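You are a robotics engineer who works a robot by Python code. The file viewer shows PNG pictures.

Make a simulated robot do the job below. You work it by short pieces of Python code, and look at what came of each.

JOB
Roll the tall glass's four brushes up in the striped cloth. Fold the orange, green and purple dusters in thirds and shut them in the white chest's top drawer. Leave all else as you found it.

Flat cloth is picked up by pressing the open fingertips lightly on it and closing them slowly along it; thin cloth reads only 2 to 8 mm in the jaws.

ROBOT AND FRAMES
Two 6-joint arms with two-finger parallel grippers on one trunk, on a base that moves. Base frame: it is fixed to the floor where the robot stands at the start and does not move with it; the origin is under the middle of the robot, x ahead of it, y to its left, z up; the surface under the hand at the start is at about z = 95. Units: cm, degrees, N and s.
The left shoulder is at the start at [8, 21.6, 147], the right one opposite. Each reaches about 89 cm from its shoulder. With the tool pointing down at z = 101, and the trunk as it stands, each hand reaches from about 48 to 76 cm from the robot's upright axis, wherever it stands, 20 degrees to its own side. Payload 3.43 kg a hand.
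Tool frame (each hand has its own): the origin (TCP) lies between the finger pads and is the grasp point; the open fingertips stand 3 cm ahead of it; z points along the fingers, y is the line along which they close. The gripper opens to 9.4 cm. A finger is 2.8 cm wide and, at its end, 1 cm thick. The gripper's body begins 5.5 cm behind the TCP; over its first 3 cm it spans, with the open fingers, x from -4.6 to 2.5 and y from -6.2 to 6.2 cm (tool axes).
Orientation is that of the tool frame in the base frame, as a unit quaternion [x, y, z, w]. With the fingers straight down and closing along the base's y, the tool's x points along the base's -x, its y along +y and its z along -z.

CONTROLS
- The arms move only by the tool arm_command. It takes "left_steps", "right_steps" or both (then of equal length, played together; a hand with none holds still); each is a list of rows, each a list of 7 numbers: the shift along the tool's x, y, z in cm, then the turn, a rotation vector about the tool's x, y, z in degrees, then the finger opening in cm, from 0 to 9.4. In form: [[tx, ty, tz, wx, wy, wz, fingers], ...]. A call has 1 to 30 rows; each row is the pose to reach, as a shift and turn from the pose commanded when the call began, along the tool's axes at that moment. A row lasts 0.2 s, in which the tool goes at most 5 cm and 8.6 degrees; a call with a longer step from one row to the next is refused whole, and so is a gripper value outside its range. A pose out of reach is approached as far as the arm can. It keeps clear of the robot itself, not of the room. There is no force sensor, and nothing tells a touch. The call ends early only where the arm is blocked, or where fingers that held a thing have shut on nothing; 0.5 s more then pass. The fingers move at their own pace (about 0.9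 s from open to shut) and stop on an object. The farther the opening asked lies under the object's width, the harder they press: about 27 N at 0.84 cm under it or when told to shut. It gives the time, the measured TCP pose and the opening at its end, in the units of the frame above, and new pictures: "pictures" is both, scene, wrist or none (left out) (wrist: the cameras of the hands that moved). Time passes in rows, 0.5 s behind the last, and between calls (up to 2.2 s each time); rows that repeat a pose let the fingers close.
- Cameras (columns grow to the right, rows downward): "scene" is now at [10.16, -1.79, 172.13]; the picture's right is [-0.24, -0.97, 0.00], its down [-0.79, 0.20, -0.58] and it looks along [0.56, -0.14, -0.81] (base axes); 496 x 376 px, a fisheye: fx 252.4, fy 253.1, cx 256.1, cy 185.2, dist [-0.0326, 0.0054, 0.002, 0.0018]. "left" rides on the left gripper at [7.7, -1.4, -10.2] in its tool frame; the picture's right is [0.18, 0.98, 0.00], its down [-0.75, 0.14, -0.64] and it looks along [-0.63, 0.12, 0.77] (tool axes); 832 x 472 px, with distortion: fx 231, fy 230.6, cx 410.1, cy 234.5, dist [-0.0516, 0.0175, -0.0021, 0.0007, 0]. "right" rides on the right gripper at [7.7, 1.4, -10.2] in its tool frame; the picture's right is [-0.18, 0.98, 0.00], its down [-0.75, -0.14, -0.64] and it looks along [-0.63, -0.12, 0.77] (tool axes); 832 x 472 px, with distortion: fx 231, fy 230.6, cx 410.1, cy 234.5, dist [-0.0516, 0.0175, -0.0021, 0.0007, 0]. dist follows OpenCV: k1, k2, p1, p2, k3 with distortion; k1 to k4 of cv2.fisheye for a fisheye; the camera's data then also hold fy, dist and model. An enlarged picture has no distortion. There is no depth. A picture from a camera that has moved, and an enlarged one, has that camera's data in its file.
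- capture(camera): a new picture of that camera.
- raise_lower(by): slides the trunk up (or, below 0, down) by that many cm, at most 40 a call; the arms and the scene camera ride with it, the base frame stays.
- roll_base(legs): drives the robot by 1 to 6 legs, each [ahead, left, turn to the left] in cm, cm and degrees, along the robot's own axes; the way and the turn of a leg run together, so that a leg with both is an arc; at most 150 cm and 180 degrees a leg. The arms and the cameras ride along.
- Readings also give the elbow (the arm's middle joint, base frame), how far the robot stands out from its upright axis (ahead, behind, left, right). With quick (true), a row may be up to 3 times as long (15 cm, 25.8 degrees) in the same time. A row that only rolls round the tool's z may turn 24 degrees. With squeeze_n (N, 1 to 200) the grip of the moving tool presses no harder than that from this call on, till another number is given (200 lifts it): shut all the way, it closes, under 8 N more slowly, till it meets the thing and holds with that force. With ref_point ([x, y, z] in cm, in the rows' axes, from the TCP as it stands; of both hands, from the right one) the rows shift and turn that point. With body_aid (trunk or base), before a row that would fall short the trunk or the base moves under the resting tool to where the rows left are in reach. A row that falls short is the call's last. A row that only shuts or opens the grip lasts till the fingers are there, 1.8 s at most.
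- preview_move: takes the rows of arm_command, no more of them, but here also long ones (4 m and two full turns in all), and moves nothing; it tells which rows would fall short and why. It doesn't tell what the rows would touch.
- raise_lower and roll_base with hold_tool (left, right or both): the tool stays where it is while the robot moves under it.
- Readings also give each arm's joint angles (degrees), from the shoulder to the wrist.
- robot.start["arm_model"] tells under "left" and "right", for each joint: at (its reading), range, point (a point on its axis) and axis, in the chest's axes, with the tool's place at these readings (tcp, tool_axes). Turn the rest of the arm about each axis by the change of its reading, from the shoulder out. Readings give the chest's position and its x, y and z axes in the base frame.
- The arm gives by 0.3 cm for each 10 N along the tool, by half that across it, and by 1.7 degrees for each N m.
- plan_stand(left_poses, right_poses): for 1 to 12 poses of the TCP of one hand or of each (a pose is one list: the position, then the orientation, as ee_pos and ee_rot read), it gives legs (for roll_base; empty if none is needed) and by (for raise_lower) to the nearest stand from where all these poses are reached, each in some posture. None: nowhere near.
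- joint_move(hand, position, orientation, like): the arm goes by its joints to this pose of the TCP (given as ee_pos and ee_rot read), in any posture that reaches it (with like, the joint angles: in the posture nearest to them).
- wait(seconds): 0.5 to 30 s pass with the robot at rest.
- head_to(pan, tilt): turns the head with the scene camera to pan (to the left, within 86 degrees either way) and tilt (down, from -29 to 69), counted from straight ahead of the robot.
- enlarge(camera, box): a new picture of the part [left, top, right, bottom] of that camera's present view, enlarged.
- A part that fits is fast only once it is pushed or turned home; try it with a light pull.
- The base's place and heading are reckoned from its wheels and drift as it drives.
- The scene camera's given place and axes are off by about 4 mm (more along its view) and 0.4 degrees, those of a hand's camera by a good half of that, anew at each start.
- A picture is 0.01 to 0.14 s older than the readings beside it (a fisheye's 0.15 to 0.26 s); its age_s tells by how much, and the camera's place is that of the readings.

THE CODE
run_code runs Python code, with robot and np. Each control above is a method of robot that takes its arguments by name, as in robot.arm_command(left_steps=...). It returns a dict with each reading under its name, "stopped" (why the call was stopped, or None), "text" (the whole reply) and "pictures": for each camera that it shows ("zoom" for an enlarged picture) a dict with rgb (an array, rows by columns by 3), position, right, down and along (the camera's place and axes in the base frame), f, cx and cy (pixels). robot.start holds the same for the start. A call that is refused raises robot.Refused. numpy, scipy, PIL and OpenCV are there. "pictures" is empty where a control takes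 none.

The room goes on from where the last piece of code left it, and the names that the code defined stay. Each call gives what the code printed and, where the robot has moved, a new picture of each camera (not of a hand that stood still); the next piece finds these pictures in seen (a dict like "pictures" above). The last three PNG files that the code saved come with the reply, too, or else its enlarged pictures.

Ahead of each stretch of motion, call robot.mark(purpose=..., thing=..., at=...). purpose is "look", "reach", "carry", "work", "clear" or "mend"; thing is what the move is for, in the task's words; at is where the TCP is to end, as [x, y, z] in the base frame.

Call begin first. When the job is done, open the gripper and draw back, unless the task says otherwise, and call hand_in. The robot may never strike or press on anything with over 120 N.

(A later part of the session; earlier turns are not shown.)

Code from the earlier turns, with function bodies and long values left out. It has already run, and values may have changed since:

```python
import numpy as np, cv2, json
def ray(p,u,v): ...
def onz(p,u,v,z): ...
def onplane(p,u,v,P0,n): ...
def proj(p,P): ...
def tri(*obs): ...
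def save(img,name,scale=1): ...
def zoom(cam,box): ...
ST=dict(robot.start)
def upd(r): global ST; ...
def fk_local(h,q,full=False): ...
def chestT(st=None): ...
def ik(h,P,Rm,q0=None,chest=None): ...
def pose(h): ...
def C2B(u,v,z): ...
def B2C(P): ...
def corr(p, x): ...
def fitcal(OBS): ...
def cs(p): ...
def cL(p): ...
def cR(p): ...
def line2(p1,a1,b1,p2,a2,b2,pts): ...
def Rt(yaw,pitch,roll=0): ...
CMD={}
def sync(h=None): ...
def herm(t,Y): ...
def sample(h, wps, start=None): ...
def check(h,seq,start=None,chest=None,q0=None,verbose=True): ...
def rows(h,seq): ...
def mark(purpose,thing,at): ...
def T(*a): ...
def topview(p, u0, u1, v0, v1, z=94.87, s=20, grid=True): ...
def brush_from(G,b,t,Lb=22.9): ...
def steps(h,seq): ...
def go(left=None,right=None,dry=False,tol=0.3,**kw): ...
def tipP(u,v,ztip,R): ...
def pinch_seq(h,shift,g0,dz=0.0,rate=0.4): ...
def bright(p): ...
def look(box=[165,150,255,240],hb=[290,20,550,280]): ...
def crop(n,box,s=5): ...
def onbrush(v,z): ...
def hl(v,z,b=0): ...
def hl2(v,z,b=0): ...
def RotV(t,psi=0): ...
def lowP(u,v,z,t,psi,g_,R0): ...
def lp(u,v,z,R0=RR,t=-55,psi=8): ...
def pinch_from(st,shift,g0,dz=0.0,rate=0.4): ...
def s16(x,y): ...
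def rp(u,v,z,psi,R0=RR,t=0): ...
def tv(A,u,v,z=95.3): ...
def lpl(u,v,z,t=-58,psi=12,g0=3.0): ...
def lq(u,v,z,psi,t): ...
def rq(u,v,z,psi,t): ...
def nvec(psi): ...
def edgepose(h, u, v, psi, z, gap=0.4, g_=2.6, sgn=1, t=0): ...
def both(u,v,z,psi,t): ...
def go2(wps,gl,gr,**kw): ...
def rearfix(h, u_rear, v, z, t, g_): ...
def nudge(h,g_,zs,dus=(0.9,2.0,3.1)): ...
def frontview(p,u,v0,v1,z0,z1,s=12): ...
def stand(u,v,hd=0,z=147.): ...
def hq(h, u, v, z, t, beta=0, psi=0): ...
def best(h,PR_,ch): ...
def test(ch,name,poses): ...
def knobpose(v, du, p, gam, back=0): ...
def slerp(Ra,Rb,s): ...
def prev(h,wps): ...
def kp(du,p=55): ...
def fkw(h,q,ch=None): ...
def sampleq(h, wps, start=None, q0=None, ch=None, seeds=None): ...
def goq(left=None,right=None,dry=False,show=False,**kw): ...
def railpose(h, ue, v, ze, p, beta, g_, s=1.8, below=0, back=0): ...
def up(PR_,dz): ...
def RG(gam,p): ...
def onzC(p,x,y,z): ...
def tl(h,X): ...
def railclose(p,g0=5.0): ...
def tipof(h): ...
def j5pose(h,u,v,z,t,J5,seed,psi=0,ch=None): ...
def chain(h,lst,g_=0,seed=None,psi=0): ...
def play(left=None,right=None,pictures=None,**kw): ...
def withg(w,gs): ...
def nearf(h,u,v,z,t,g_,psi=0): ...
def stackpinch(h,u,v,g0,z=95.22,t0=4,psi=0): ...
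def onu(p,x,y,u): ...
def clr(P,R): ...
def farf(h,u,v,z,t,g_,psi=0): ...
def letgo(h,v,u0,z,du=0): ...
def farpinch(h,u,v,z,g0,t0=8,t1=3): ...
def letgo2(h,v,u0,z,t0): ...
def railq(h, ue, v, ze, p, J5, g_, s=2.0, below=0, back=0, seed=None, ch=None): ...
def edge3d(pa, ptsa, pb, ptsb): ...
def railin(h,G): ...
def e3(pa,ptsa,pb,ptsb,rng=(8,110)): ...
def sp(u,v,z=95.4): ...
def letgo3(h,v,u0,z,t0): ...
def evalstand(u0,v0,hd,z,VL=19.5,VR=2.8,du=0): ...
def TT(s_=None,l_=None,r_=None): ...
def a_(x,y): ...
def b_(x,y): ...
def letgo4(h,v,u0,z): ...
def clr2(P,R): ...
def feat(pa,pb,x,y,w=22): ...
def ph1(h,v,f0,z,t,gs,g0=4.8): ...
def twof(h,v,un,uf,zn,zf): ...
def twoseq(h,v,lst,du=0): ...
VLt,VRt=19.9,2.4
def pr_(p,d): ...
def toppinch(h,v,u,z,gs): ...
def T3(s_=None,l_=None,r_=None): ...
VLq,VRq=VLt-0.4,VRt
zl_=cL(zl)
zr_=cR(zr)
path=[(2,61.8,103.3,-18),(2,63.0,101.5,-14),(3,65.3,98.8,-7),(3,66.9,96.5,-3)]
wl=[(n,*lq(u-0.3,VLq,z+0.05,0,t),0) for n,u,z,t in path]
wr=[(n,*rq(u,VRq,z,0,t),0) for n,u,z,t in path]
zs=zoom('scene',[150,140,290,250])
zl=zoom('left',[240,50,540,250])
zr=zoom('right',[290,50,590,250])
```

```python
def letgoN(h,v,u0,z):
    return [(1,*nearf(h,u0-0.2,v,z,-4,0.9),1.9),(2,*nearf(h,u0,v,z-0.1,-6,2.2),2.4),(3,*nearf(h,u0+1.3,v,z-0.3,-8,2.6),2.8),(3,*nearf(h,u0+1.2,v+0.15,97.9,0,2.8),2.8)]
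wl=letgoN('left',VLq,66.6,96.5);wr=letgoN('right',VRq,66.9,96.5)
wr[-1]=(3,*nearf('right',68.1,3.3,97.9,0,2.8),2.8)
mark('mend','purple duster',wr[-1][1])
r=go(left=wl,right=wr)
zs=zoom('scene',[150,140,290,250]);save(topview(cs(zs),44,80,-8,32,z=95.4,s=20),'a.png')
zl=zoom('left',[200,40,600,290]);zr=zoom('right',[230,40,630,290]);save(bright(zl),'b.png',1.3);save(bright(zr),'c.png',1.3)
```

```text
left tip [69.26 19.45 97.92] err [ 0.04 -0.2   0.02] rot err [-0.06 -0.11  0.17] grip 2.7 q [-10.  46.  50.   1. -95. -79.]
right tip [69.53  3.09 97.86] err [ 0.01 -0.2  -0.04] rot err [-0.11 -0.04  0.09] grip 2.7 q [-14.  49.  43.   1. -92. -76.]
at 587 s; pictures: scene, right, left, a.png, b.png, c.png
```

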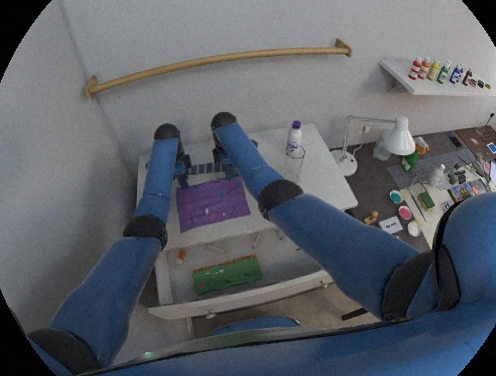

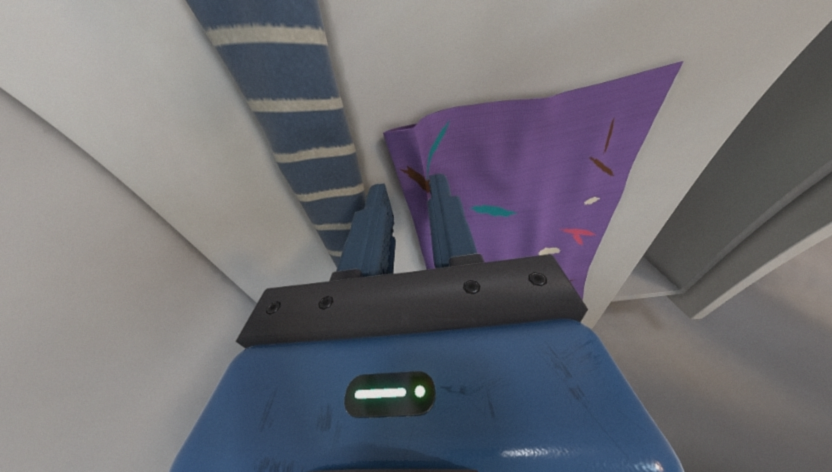

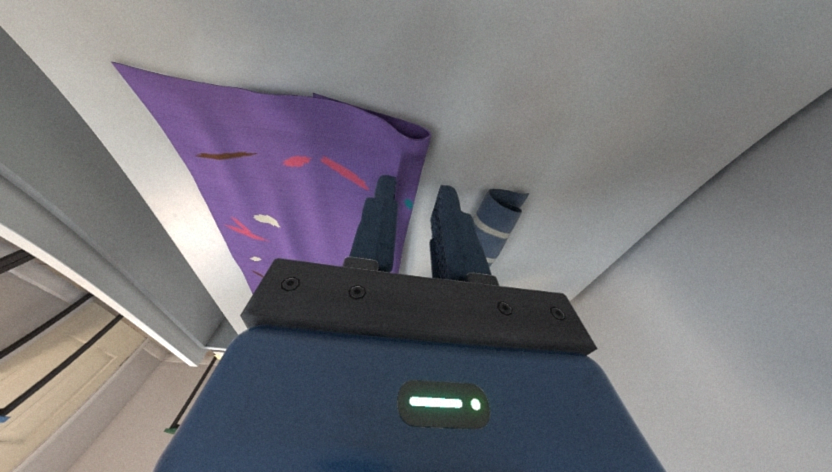

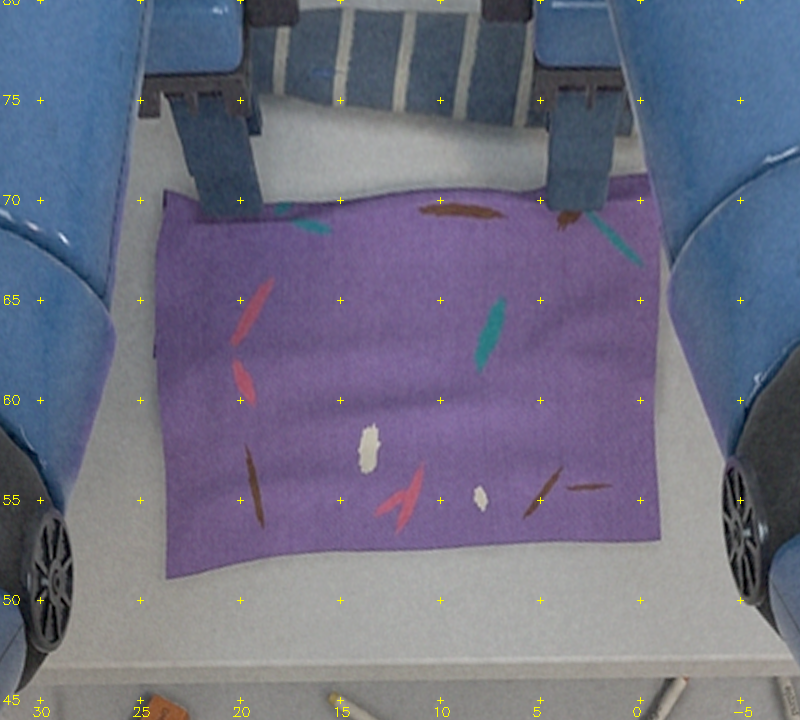

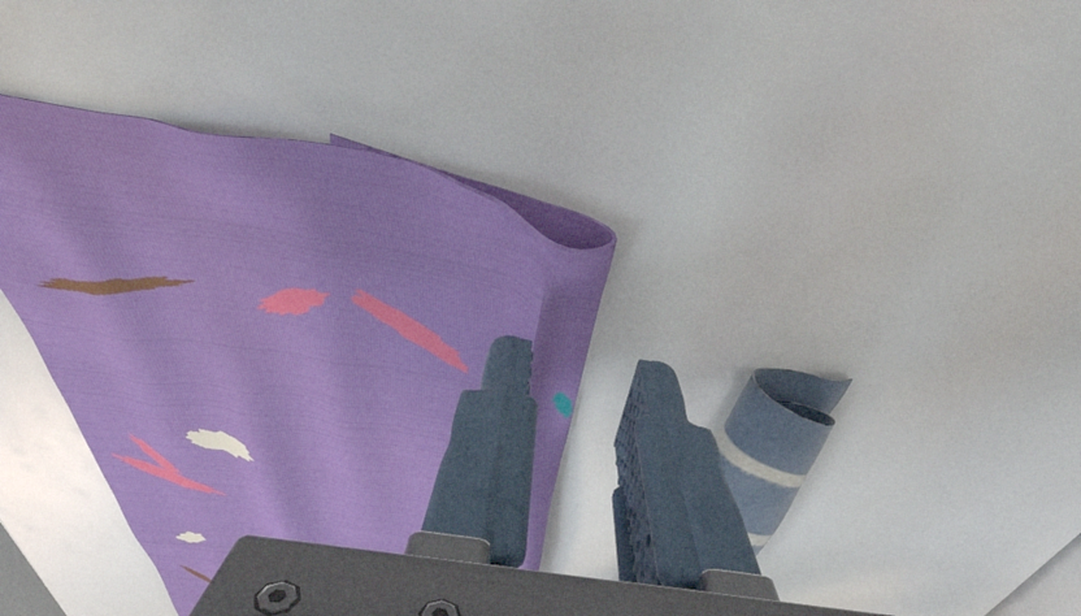

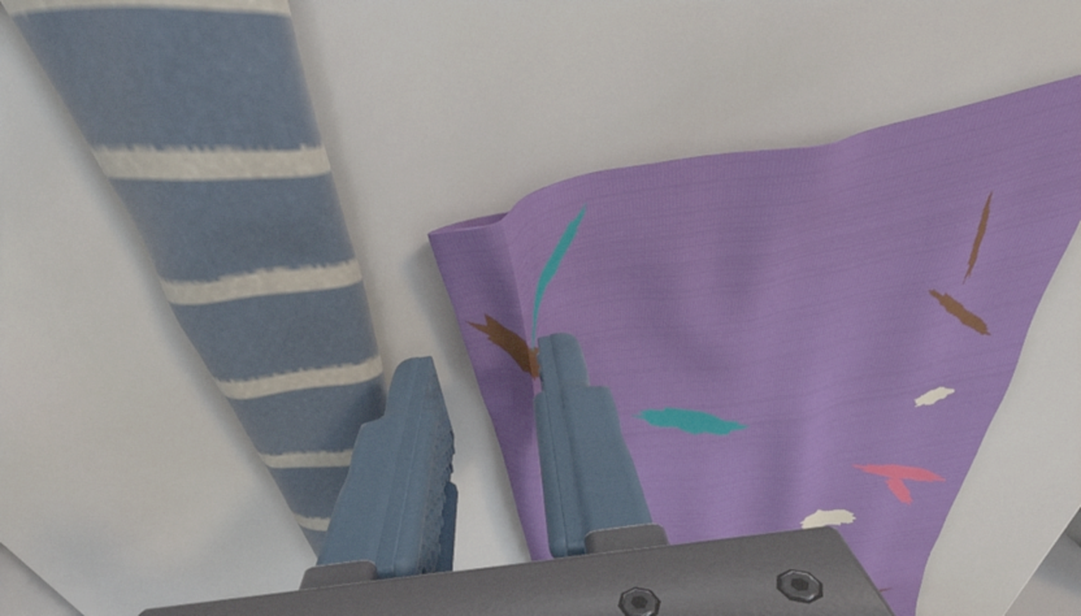

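```python
zl_=cL(zl);zr_=cR(zr)
f_=lambda p,x,y,z:onzC(p,x/1.3,y/1.3,z)[:2].round(2).tolist()
print('L crease',[f_(zl_,x,y,95.6) for x,y in [(616,240),(596,320),(575,420),(548,530)]],'flap corner',f_(zl_,330,134,95.1))
print('R crease',[f_(zr_,x,y,95.6) for x,y in [(429,235),(460,330),(492,430),(527,535)]])
pl=cL(robot.capture(camera='left')['pictures']['left']);pr=cR(robot.capture(camera='right')['pictures']['right'])
print('long corners',onzC(pl,111,62,95.1),onzC(pr,682,62,95.1))
```

```text
L crease [[69.91, 22.77], [69.89, 20.46], [70.0, 16.83], [70.0, 11.35]] flap corner [62.45, 23.73]
R crease [[70.5, -0.58], [70.28, 2.25], [70.0, 6.06], [69.54, 11.5]]
long corners [51.52 23.1  95.1 ] [53.01 -1.19 95.1 ]
at 587 s; pictures: none, as the robot has not moved
```

```python
uL,uR=67.8,68.1;VLp,VRp=19.3,3.0
sl=sample('left',[(2,*nearf('left',uL,VLp+0.1,96.7,2.4,2.8),2.8),(3,*nearf('left',uL,VLp,95.3,2.4,2.8),2.8)])+stackpinch('left',uL,VLp,2.8,z=95.16)
sr=sample('right',[(2,*nearf('right',uR,VRp+0.1,96.7,2.4,2.8),2.8),(3,*nearf('right',uR,VRp,95.3,2.4,2.8),2.8)])+stackpinch('right',uR,VRp,2.8,z=95.16)
mark('mend','purple duster',sr[-1][0])
r=play(left=sl,right=sr)
zs=zoom('scene',[150,140,290,250]);save(topview(cs(zs),44,80,-8,32,z=95.4,s=20),'a.png')
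zl=zoom('left',[270,70,520,250]);zr=zoom('right',[300,80,550,260]);save(bright(zl),'b.png');save(bright(zr),'c.png')
```

```text
left tip [68.42 18.99 95.33] err [-0.06 -0.3   0.17] rot err [-0.14 -0.19  0.18] grip 0.22 q [-11.  45.  48.   1. -92. -79.]
right tip [68.78  2.75 95.29] err [-0.   -0.24  0.13] rot err [-0.11 -0.2  -0.24] grip 0.59 q [-14.  48.  42.   1. -89. -76.]
at 590 s; pictures: scene, right, left, a.png, b.png, c.png
```

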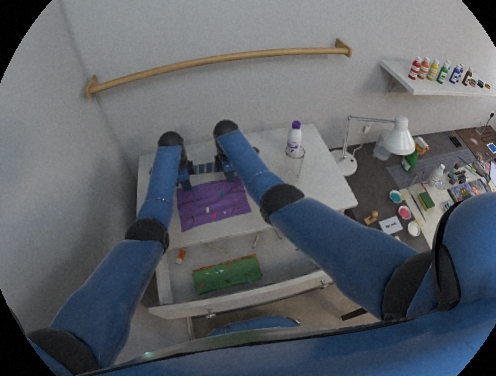

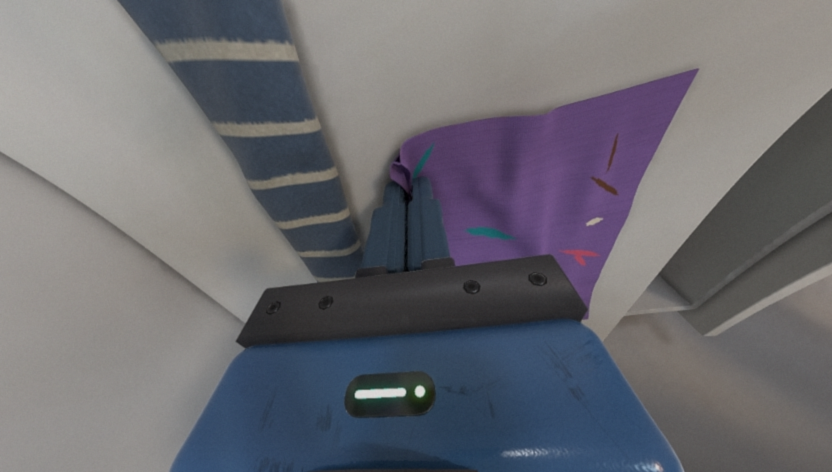

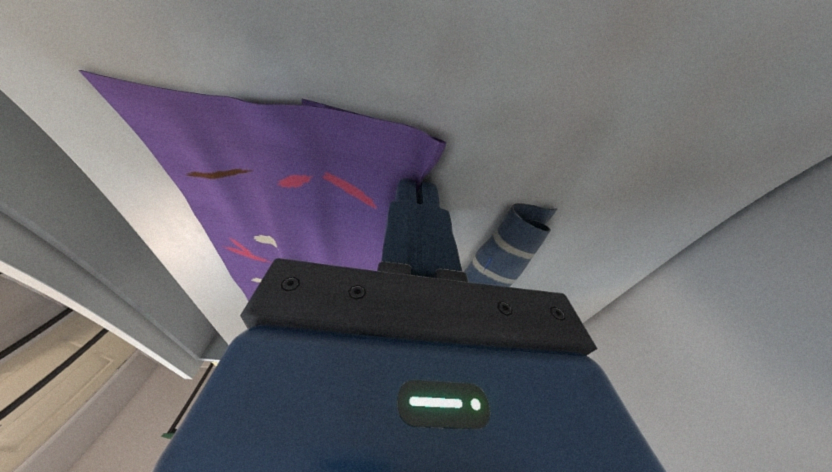

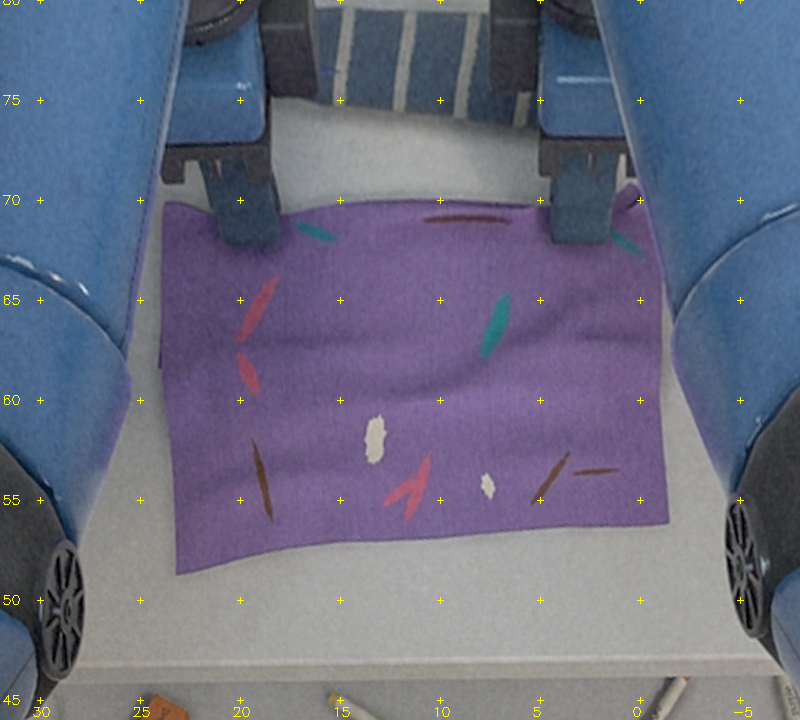

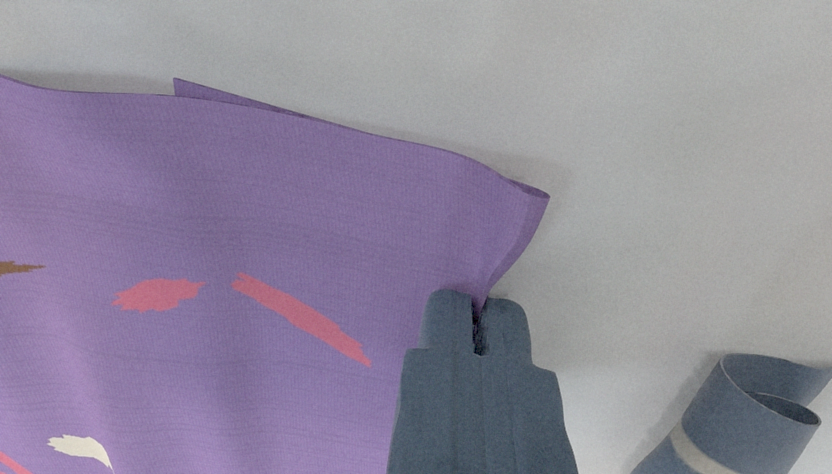

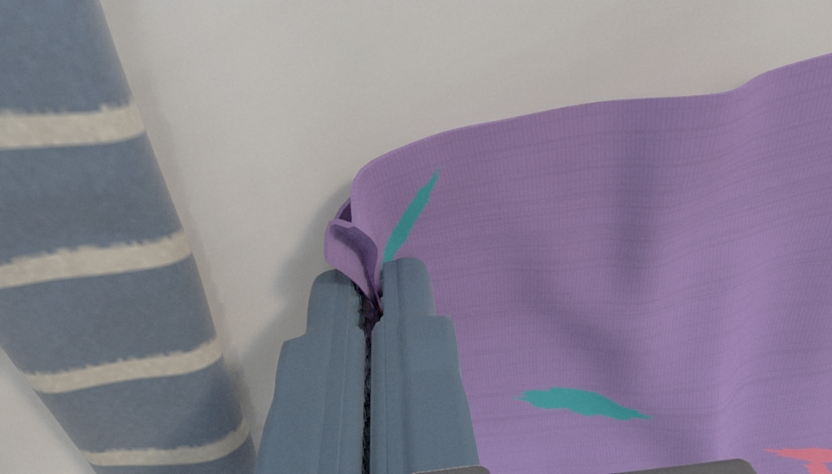

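```python
tL,tR=tipof('left'),tipof('right');print(tL,tR)
VL2=tL[1]+0.35;VR2=tR[1]+0.3
path=[(2,67.8,98.0,-4),(3,64.0,104.8,-17),(4,55.3,111.7,-36),(4,46.0,109.8,-38),(3,43.9,103.2,-26),(3,43.7,97.0,-15)]
wl=[(n,*lq(u,VL2-(0.3 if i<2 else 0),z,0,t),0) for i,(n,u,z,t) in enumerate(path)];wr=[(n,*rq(u+(0.3 if i<2 else 0),VR2-(0.3 if i<2 else 0),z-(0.6 if i>1 else 0),0,t),0) for i,(n,u,z,t) in enumerate(path)]
go(left=wl,right=wr,dry=True)
print([clr2(p,r_) for p,r_,_ in sample('right',wr)][-3:])
mark('carry','purple duster',wr[-1][1])
r=go(left=wl,right=wr)
zs=zoom('scene',[185,225,275,305]);save(bright(zs),'a.png',1.6)
zl=zoom('left',[260,30,500,290]);zr=zoom('right',[330,50,550,290]);save(bright(zl),'b.png',1.5);save(bright(zr),'c.png',1.5)
```

```text
[68.45 19.3  95.16] [68.75  3.   95.16]
left n 19 step 3.2 cm 6.0 deg, ik err 0.00, joint step 12 
   qmin [ -26.   -8.    0.   52.  -15. -105.  -79.] qmax [-11.  43.   0. 142.   1. -94. -70.] end [ -21.   -5.    0.  123.   -4. -103.  -71.] 
   elbow end [ 12.  30. 108.] min z elbow/wrist 108.0 120.0
right n 19 step 3.2 cm 6.0 deg, ik err 0.00, joint step 12 
   qmin [ -35.   -5.    0.   47.  -20. -104.  -76.] qmax [-14.  46.   0. 138.   1. -91. -63.] end [ -28.   -3.    0.  119.   -6. -103.  -64.] 
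   elbow end [ 10. -12. 108.] min z elbow/wrist 108.0 119.0
[(np.float64(14.7), np.float64(15.9)), (np.float64(12.0), np.float64(14.5)), (np.float64(10.8), np.float64(13.9))]
left tip [43.75 19.38 97.  ] err [ 0.04 -0.26  0.  ] rot err [-0.49  0.02  0.29] grip 0.18 q [ -21.   -5.  123.   -4. -103.  -70.]
right tip [43.68  3.15 96.34] err [-0.04 -0.14 -0.06] rot err [-0.15 -0.09 -0.09] grip 0.26 q [ -28.   -3.  120.   -6. -103.  -64.]
at 596 s; pictures: scene, right, left, a.png, b.png, c.png
```

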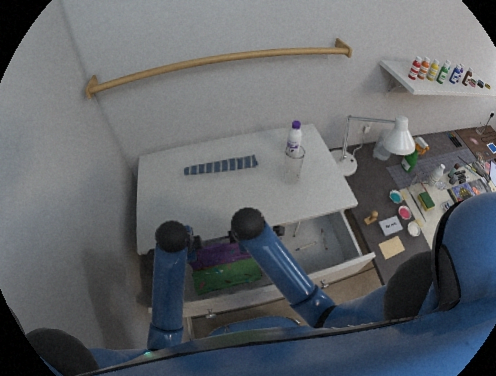

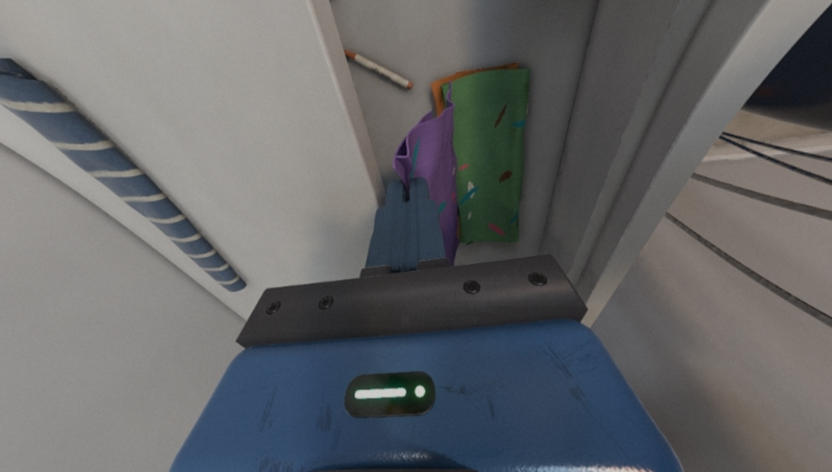

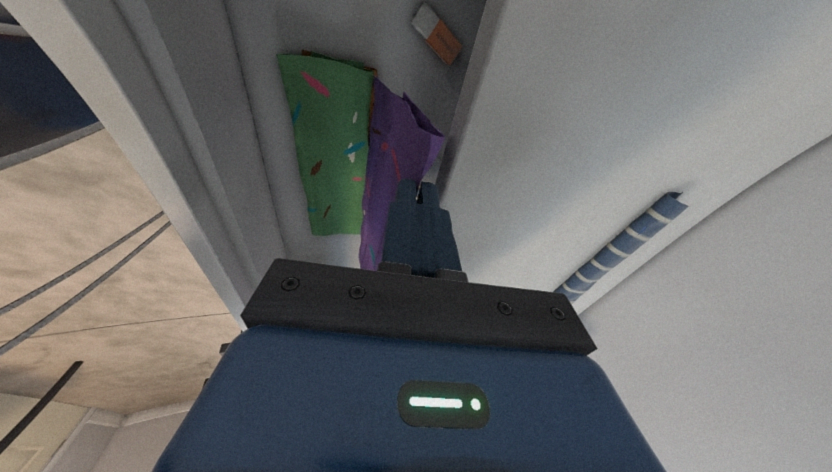

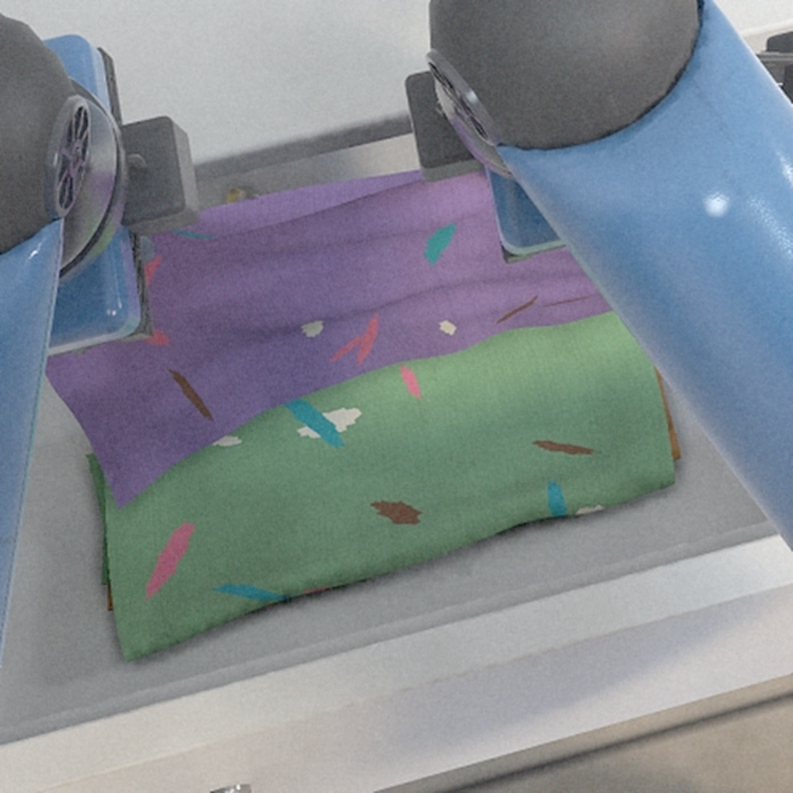

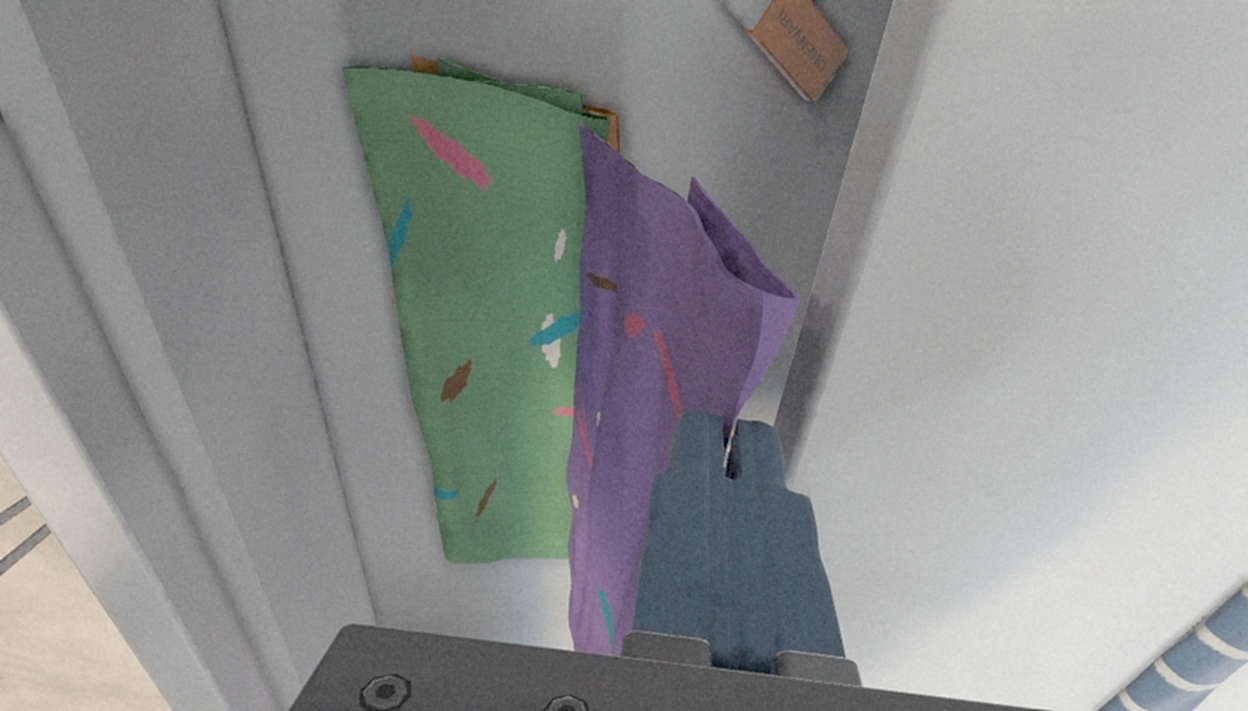

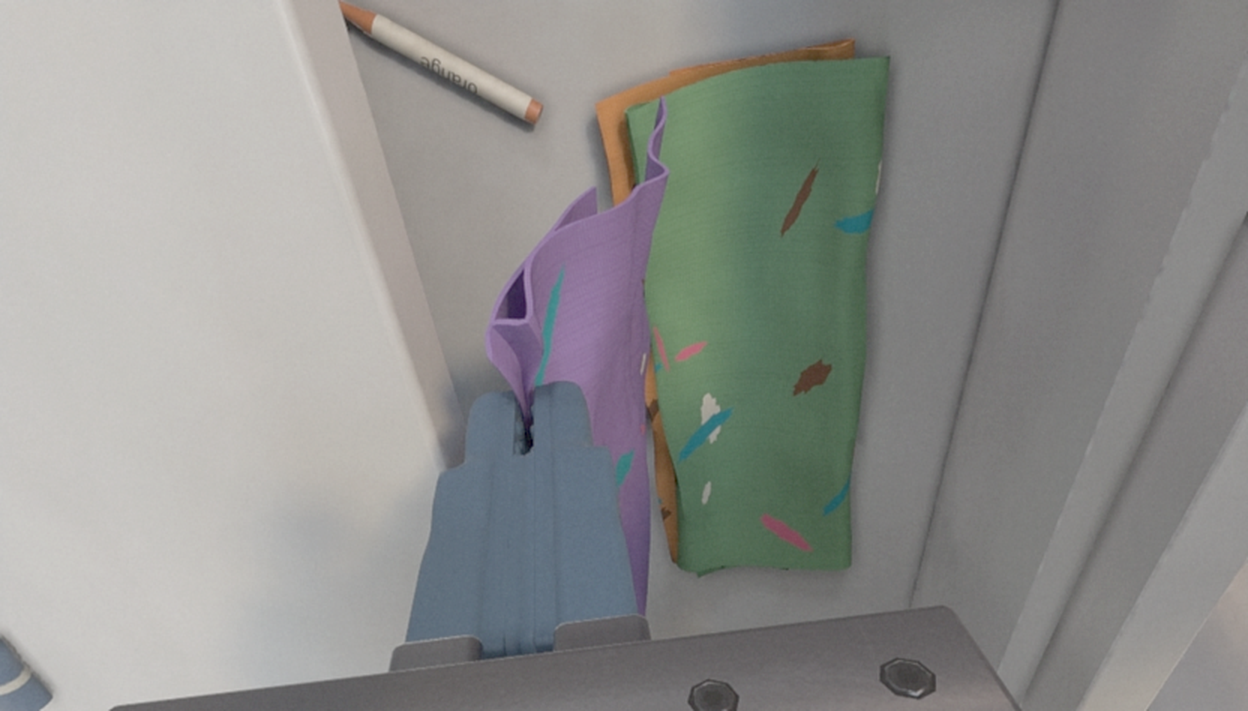

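```python
zs=zoom('scene',[185,225,275,305]);save(bright(zs),'a.png',1.6)
zl=zoom('left',[260,30,500,290]);zr=zoom('right',[330,50,550,290]);save(bright(zl),'b.png',1.5);save(bright(zr),'c.png',1.5)
```

```text
at 598 s; pictures: a.png, b.png, c.png
```

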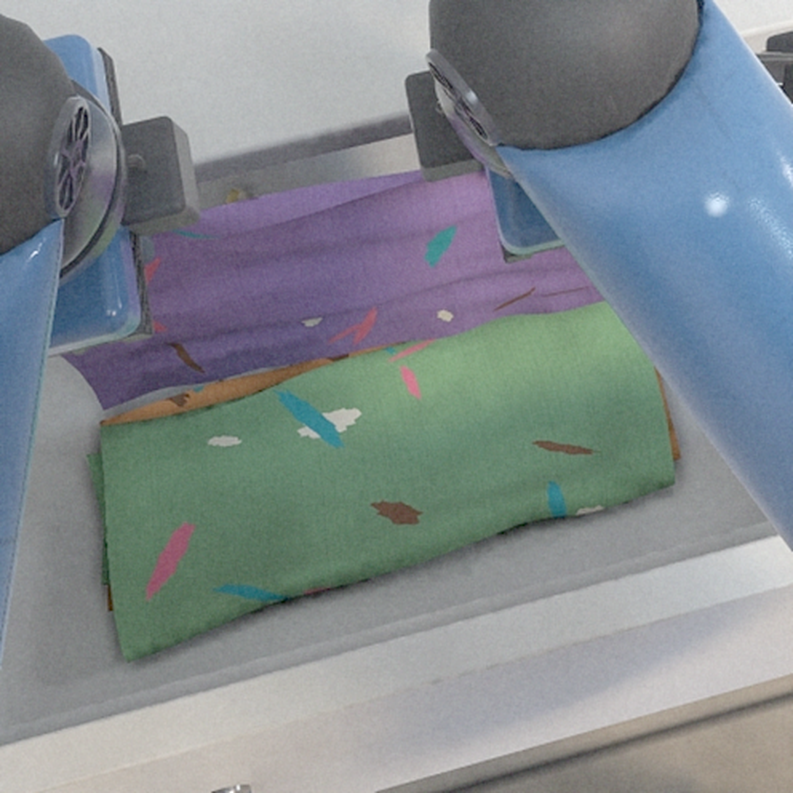

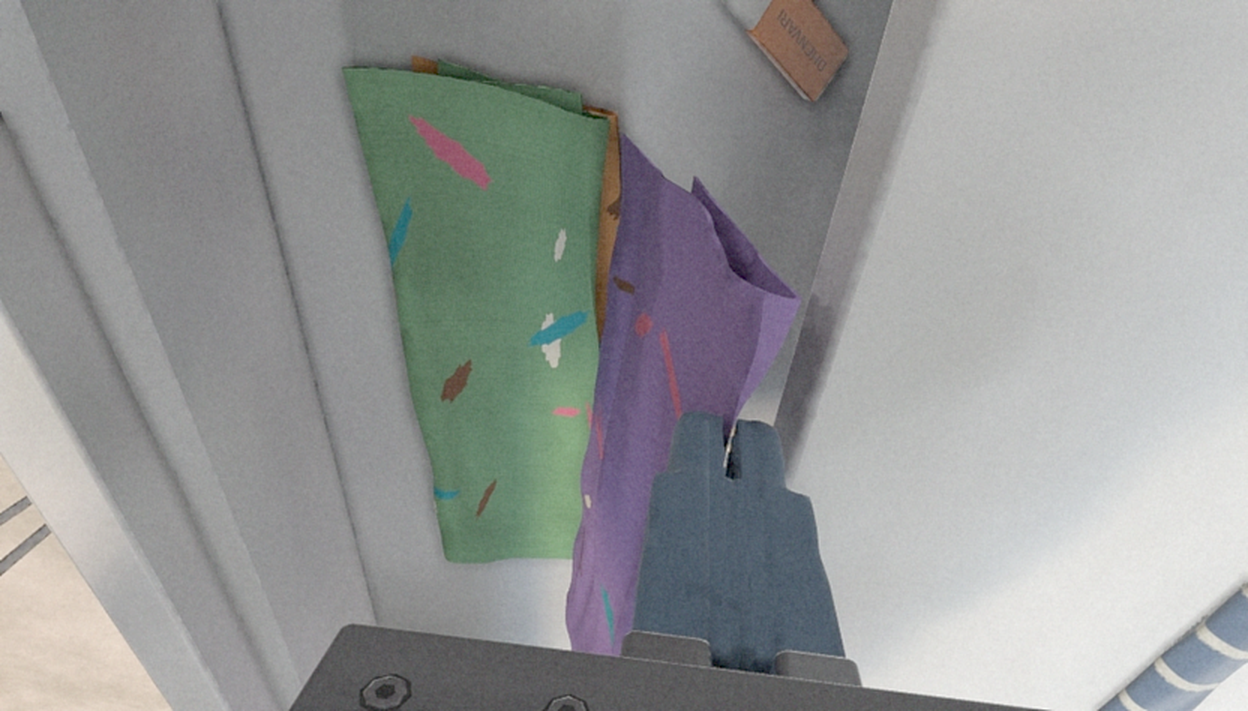

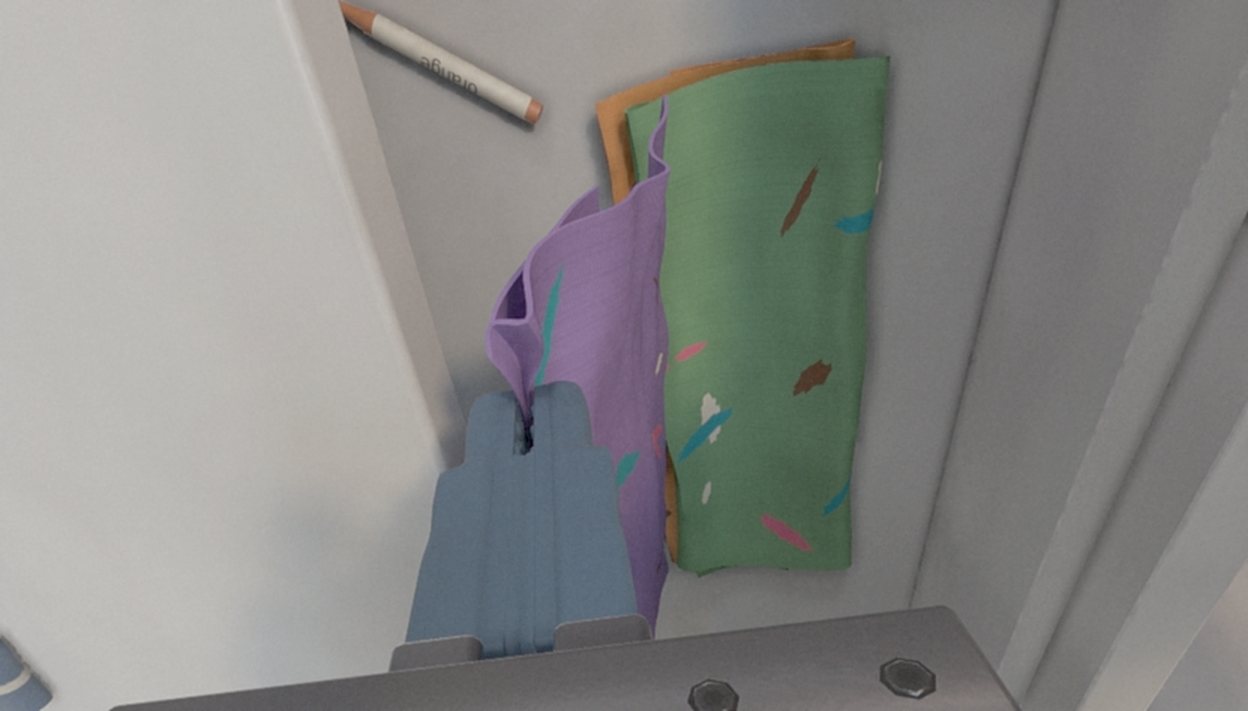

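```python
import inspect
print(ST if not isinstance(ST,dict) else {k:(v if k!='pictures' and k!='text' else None) for k,v in ST.items()})
print(CMD)
zs=zoom('scene',[165,205,305,325])
```

```text
{'stopped': None, 'text': None, 't': 594.3, 'left_ee_pos': [44.2, 16.48, 99.9], 'left_ee_rot': [0.723, 0.678, 0.08, 0.104], 'left_grip_width': 0.18, 'left_joint angles': [-21.2, -5.2, 0.0, 123.1, -4.2, -103.4, -70.2], 'left_elbow': [12.0, 29.9, 108.1], 'right_ee_pos': [43.01, 0.18, 99.24], 'right_ee_rot': [-0.677, 0.724, -0.091, 0.095], 'right_grip_width': 0.26, 'right_joint angles': [-28.3, -3.1, 0.0, 119.6, -6.5, -102.8, -63.9], 'right_elbow': [10.3, -12.2, 108.2], 'trunk travel left (down, up)': [-77.7, 6.3], 'robot x, y, heading': [2.31, 9.23, -3.8], 'stands out': [45.0, 38.0, 38.0, 37.0], 'chest position': [2.17, 9.15, 144.53], 'chest axes': [[0.9977, -0.0674, 0.0001], [0.0674, 0.9977, -0.0001], [-0.0001, 0.0001, 1.0]], 'head pan, tilt': [-14.1, 54.4], 'pictures': None, 'arm_model': {'left': {'at': [-18.72, 20.09, 0.0, 87.86, 0.0, -107.97, 18.71], 'range': [[-107.0, 107.0], [-66.0, 124.0], [0.0, 0.0], [2.0, 147.0], [-164.0, 164.0], [-115.0, 115.0], [-172.0, 172.0]], 'point': [[7.97, 21.57, 10.21], [7.97, 21.57, 0.02], [11.51, 20.37, -10.19], [23.06, 16.46, -32.74], [33.29, 12.99, -33.13], [52.75, 6.4, -26.47], [52.75, 6.4, -33.47]], 'axis': [[-0.0002, 0.0001, 1.0], [-0.321, -0.9471, 0.0], [0.0, 0.0, 0.0], [-0.321, -0.9471, 0.0], [-0.9009, 0.3053, -0.3083], [-0.321, -0.9471, 0.0], [0.0002, 0.0, 1.0]], 'slides': [False, False, False, False, False, False, False], 'tcp': [52.75, 6.4, -46.97], 'tool_axes': [[-1.0, 0.0001, 0.0002], [0.0001, 1.0, 0.0], [-0.0002, 0.0, -1.0]]}, 'right': {'at': [13.2, 4.12, 0.0, 109.63, 0.0, -113.68, -13.15], 'range': [[-107.0, 107.0], [-66.0, 124.0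], [0.0, 0.0], [2.0, 147.0], [-164.0, 164.0], [-115.0, 115.0], [-172.0, 172.0]], 'point': [[7.97, -21.56, 10.21], [7.97, -21.56, 0.02], [8.73, -21.73, -10.82], [14.11, -22.99, -35.86], [24.61, -25.46, -35.15], [43.85, -29.97, -26.45], [43.86, -29.97, -33.45]], 'axis': [[0.0002, -0.0001, -1.0], [-0.2283, -0.9736, 0.0], [0.0, 0.0, 0.0], [-0.2283, -0.9736, 0.0], [0.8911, -0.209, 0.4029], [-0.2283, -0.9736, 0.0001], [0.0014, -0.0004, -1.0]], 'slides': [False, False, False, False, False, False, False], 'tcp': [43.88, -29.98, -46.95], 'tool_axes': [[-1.0, 0.0009, -0.0014], [0.0009, 1.0, -0.0004], [0.0014, -0.0004, -1.0]]}}, "left joints allow a turn about the tool's z of": [100.0, -240.0], 'taken': '', "right joints allow a turn about the tool's z of": [230.0, -100.0], 'left hand out of reach, approached as far as the arm can': "row 14 (row 14: the arm can't take that pose from this posture; short by 1.9 cm and 4.0 degrees)"}
{'left': (array([44.16, 16.74, 99.9 ]), array([[ 0.07,  0.96,  0.26],
       [ 1.  , -0.07, -0.04],
       [-0.02,  0.26, -0.97]]), 0.0), 'right': (array([43.05,  0.32, 99.3 ]), array([[-0.06, -0.96,  0.26],
       [-1.  ,  0.07, -0.  ],
       [-0.02, -0.26, -0.97]]), 0.0)}
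at 598 s; pictures: 847_zoom.png
```

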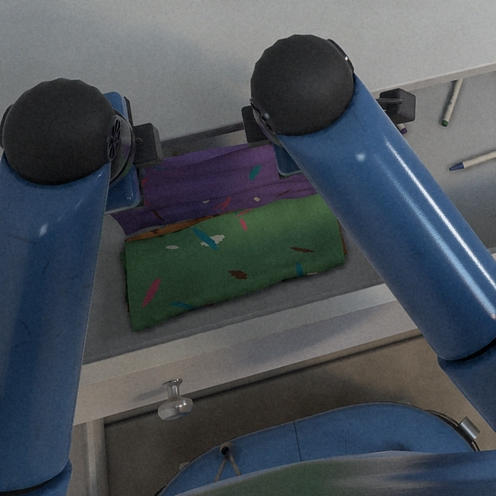

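```python
print(VL2,VR2)
pl=robot.capture(camera='left')['pictures']['left'];pr=robot.capture(camera='right')['pictures']['right']
save(np.vstack([bright(pl['rgb']),bright(pr['rgb'])]),'a.png') if False else None
```

```text
19.650000000000002 3.3
at 598 s; pictures: none, as the robot has not moved
```

```python
save(np.vstack([bright(pl),bright(pr)]),'a.png')
path=[(3,43.2,93.9,-12),(3,40.8,91.8,-7),(3,37.5,88.6,0),(4,33.9,85.3,8)]
for n,u,z,t in path:
    print(u,z,t,clr2(*lq(u,VL2,z,0,t)),clr2(*rq(u,VR2,z-0.55,0,t)))
wl=[(n,*lq(u,VL2,z,0,t),0) for n,u,z,t in path]
wr=[(n,*rq(u,VR2,z-0.55,0,t),0) for n,u,z,t in path]
go(left=wl,right=wr,dry=True)
for h,w in(('left',wl),('right',wr)):
    print([clr2(p,r) for p,r,g in sample(h,w)])
```

```text
43.2 93.9 -12 (np.float64(8.2), np.float64(12.1)) (np.float64(7.7), np.float64(11.7))
40.8 91.8 -7 (np.float64(6.4), np.float64(9.8)) (np.float64(5.9), np.float64(9.4))
37.5 88.6 0 (np.float64(5.4), np.float64(6.3)) (np.float64(5.2), np.float64(5.9))
33.9 85.3 8 (np.float64(7.1), np.float64(2.7)) (np.float64(7.0), np.float64(2.4))
left n 13 step 1.5 cm 2.6 deg, ik err 0.00, joint step 2 
   qmin [ -21.   -9.    0.  107.   -4. -104.  -71.] qmax [ -21.   -6.    0.  122.    4. -101.  -68.] end [ -21.   -9.    0.  107.    4. -104.  -68.] 
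   elbow end [ 10.  31. 108.] min z elbow/wrist 108.0 109.0
right n 13 step 1.5 cm 2.6 deg, ik err 0.00, joint step 2 
   qmin [ -29.   -7.    0.  103.   -6. -103.  -64.] qmax [ -28.   -3.    0.  119.    5. -100.  -60.] end [ -29.   -7.    0.  103.    5. -103.  -60.] 
   elbow end [  8. -13. 108.] min z elbow/wrist 108.0 108.0
[(np.float64(10.8), np.float64(13.9)), (np.float64(9.4), np.float64(13.0)), (np.float64(8.2), np.float64(12.1)), (np.float64(7.5), np.float64(11.5)), (np.float64(6.9), np.float64(10.7)), (np.float64(6.4), np.float64(9.8)), (np.float64(5.8), np.float64(8.7)), (np.float64(5.4), np.float64(7.5)), (np.float64(5.4), np.float64(6.3)), (np.float64(5.8), np.float64(5.2)), (np.float64(6.5), np.float64(4.0)), (np.float64(7.0), np.float64(3.1)), (np.float64(7.1), np.float64(2.7))]
[(np.float64(10.2), np.float64(13.4)), (np.float64(8.9), np.float64(12.5)), (np.float64(7.7), np.float64(11.7)), (np.float64(6.9), np.float64(11.1)), (np.float64(6.4), np.float64(10.3)), (np.float64(5.9), np.float64(9.4)), (np.float64(5.3), np.float64(8.3)), (np.float64(5.1), np.float64(7.1)), (np.float64(5.2), np.float64(5.9)), (np.float64(5.8), np.float64(4.8)), (np.float64(6.4), np.float64(3.6)), (np.float64(6.9), np.float64(2.7)), (np.float64(7.0), np.float64(2.4))]
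at 598 s; pictures: a.png
```

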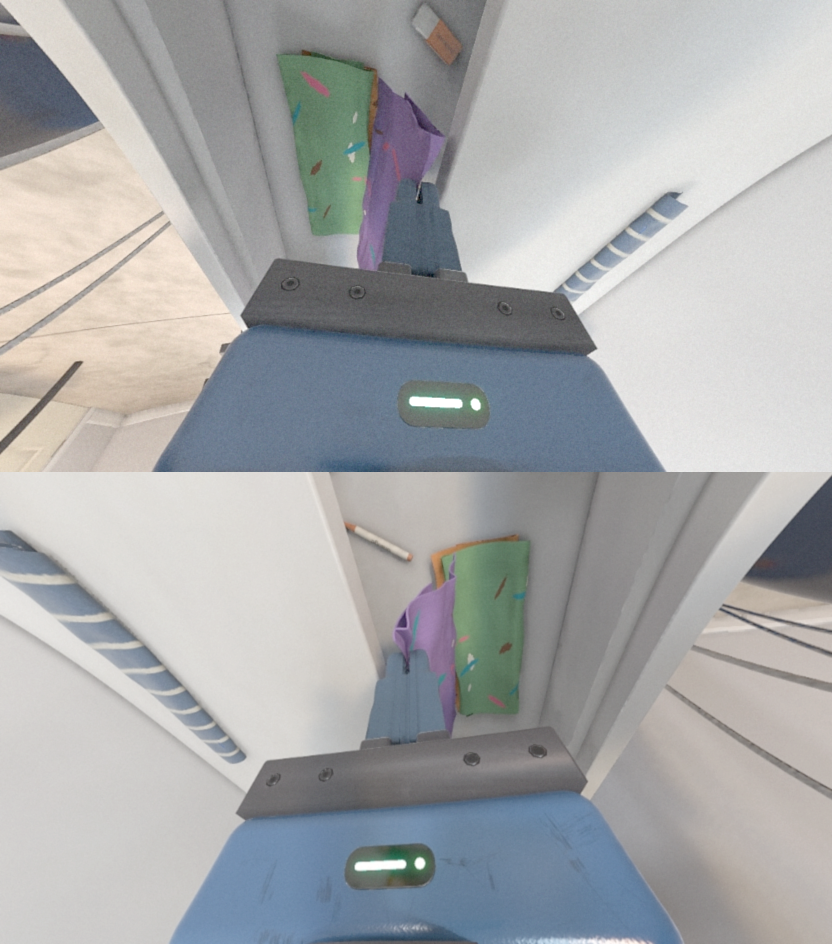

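```python
mark('work','purple duster',C2B(33.9,VL2,88.3))
r=go(left=wl,right=wr)
zs=zoom('scene',[185,245,275,315])
save(topview(cs(zs),29,48,-5,28,z=78.5,s=30),'b.png')
pl=robot.capture(camera='left')['pictures']['left'];pr=robot.capture(camera='right')['pictures']['right']
save(np.vstack([bright(pl),bright(pr)]),'a.png')
```

```text
left tip [33.95 19.36 85.25] err [ 0.02 -0.28 -0.05] rot err [-0.25 -0.23  0.11] grip 0.22 q [ -22.  -10.  107.    4. -104.  -67.]
right tip [33.94  3.07 84.67] err [ 0.04 -0.23 -0.08] rot err [-0.22  0.24 -0.16] grip 0.26 q [ -28.   -7.  103.    5. -103.  -60.]
at 601 s; pictures: scene, right, left, b.png, a.png
```

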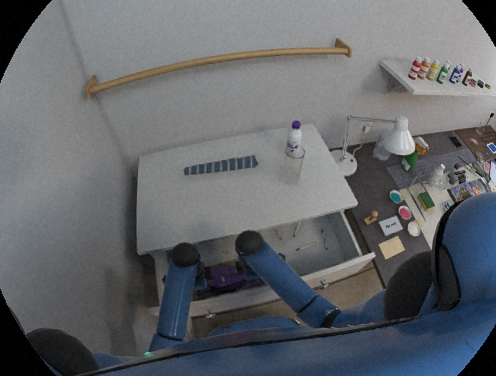

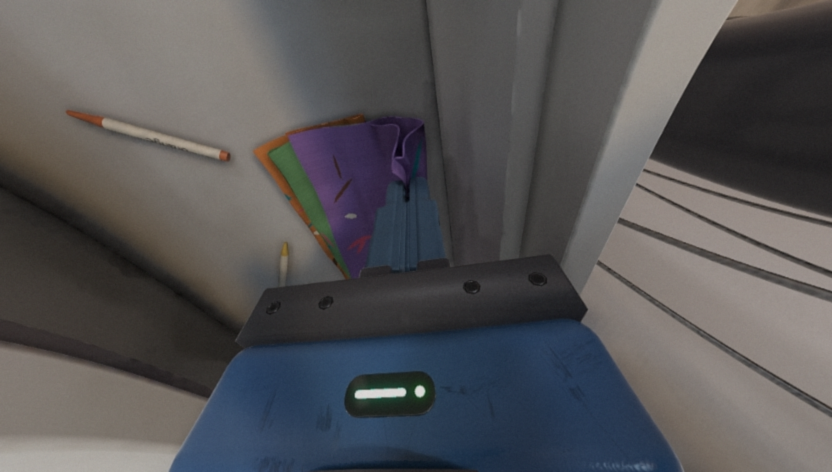

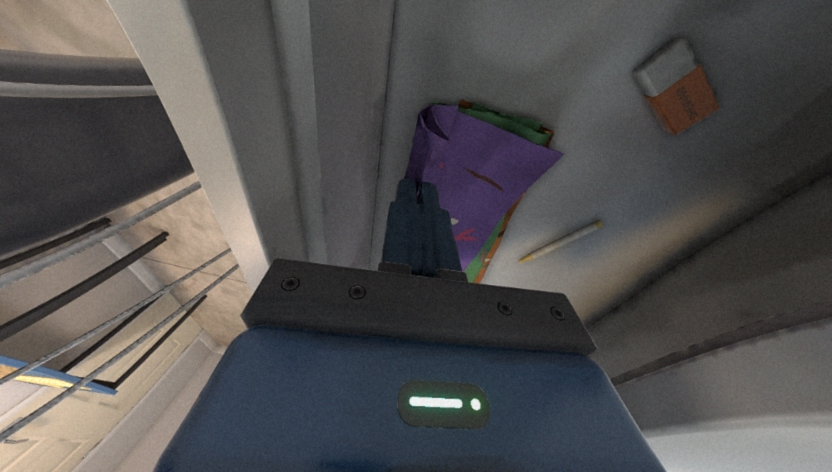

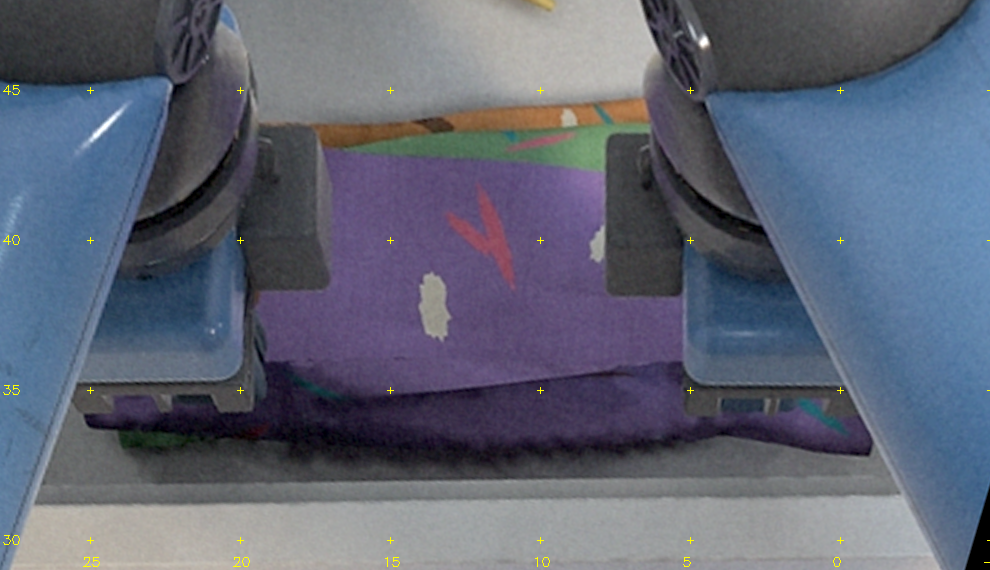

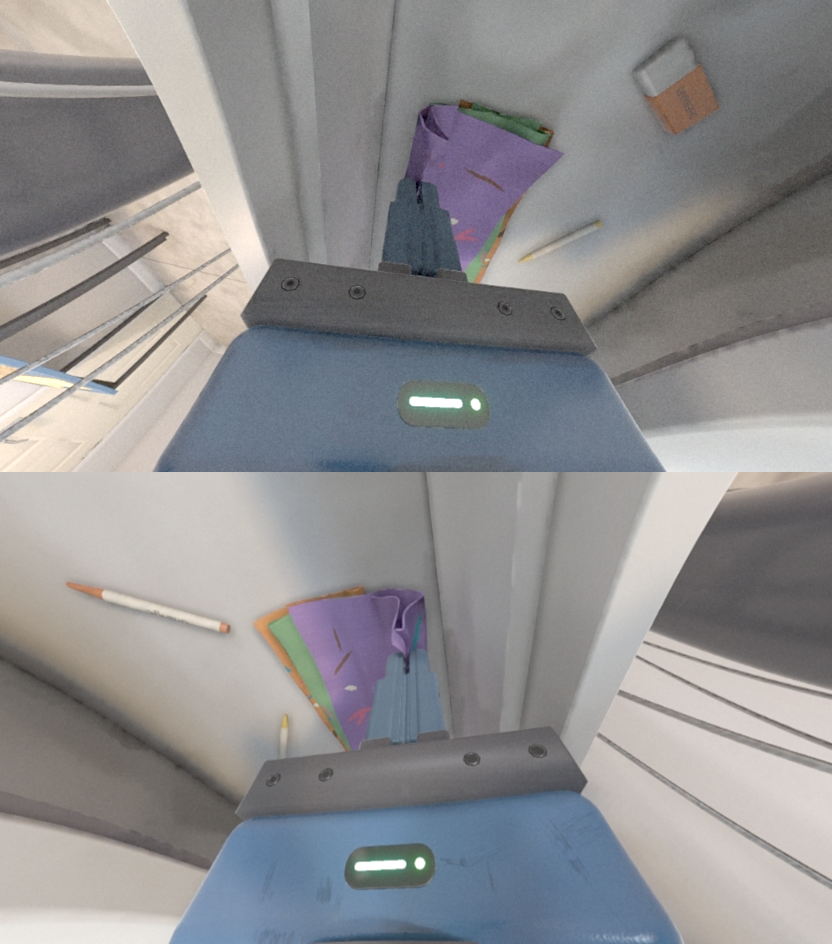

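```python
zl=zoom('left',[380,80,590,290]);zr=zoom('right',[240,90,450,300])
save(np.hstack([bright(zl),bright(zr)]),'a.png',1.3)
save(np.hstack([topview(cL(zl),29,48,8,28,z=78.5,s=30),topview(cR(zr),29,48,-5,15,z=78.5,s=30)]),'b.png')
for px in [(563,154),(460,112),(420,115),(490,232)]: print('L',px,onzC(cL(pl),px,78.5) if True else None)
for px in [(287,135),(368,123),(425,121),(338,250)]: print('R',px,onzC(cR(pr),px,78.5))
```

```text
Traceback (most recent call last):
  File "code276", line 4, in <module>
    for px in [(563,154),(460,112),(420,115),(490,232)]: print('L',px,onzC(cL(pl),px,78.5) if True else None)
                                                                      ~~~~^^^^^^^^^^^^^^^^
TypeError: onzC() missing 1 required positional argument: 'z'
at 601 s; pictures: b.png
```

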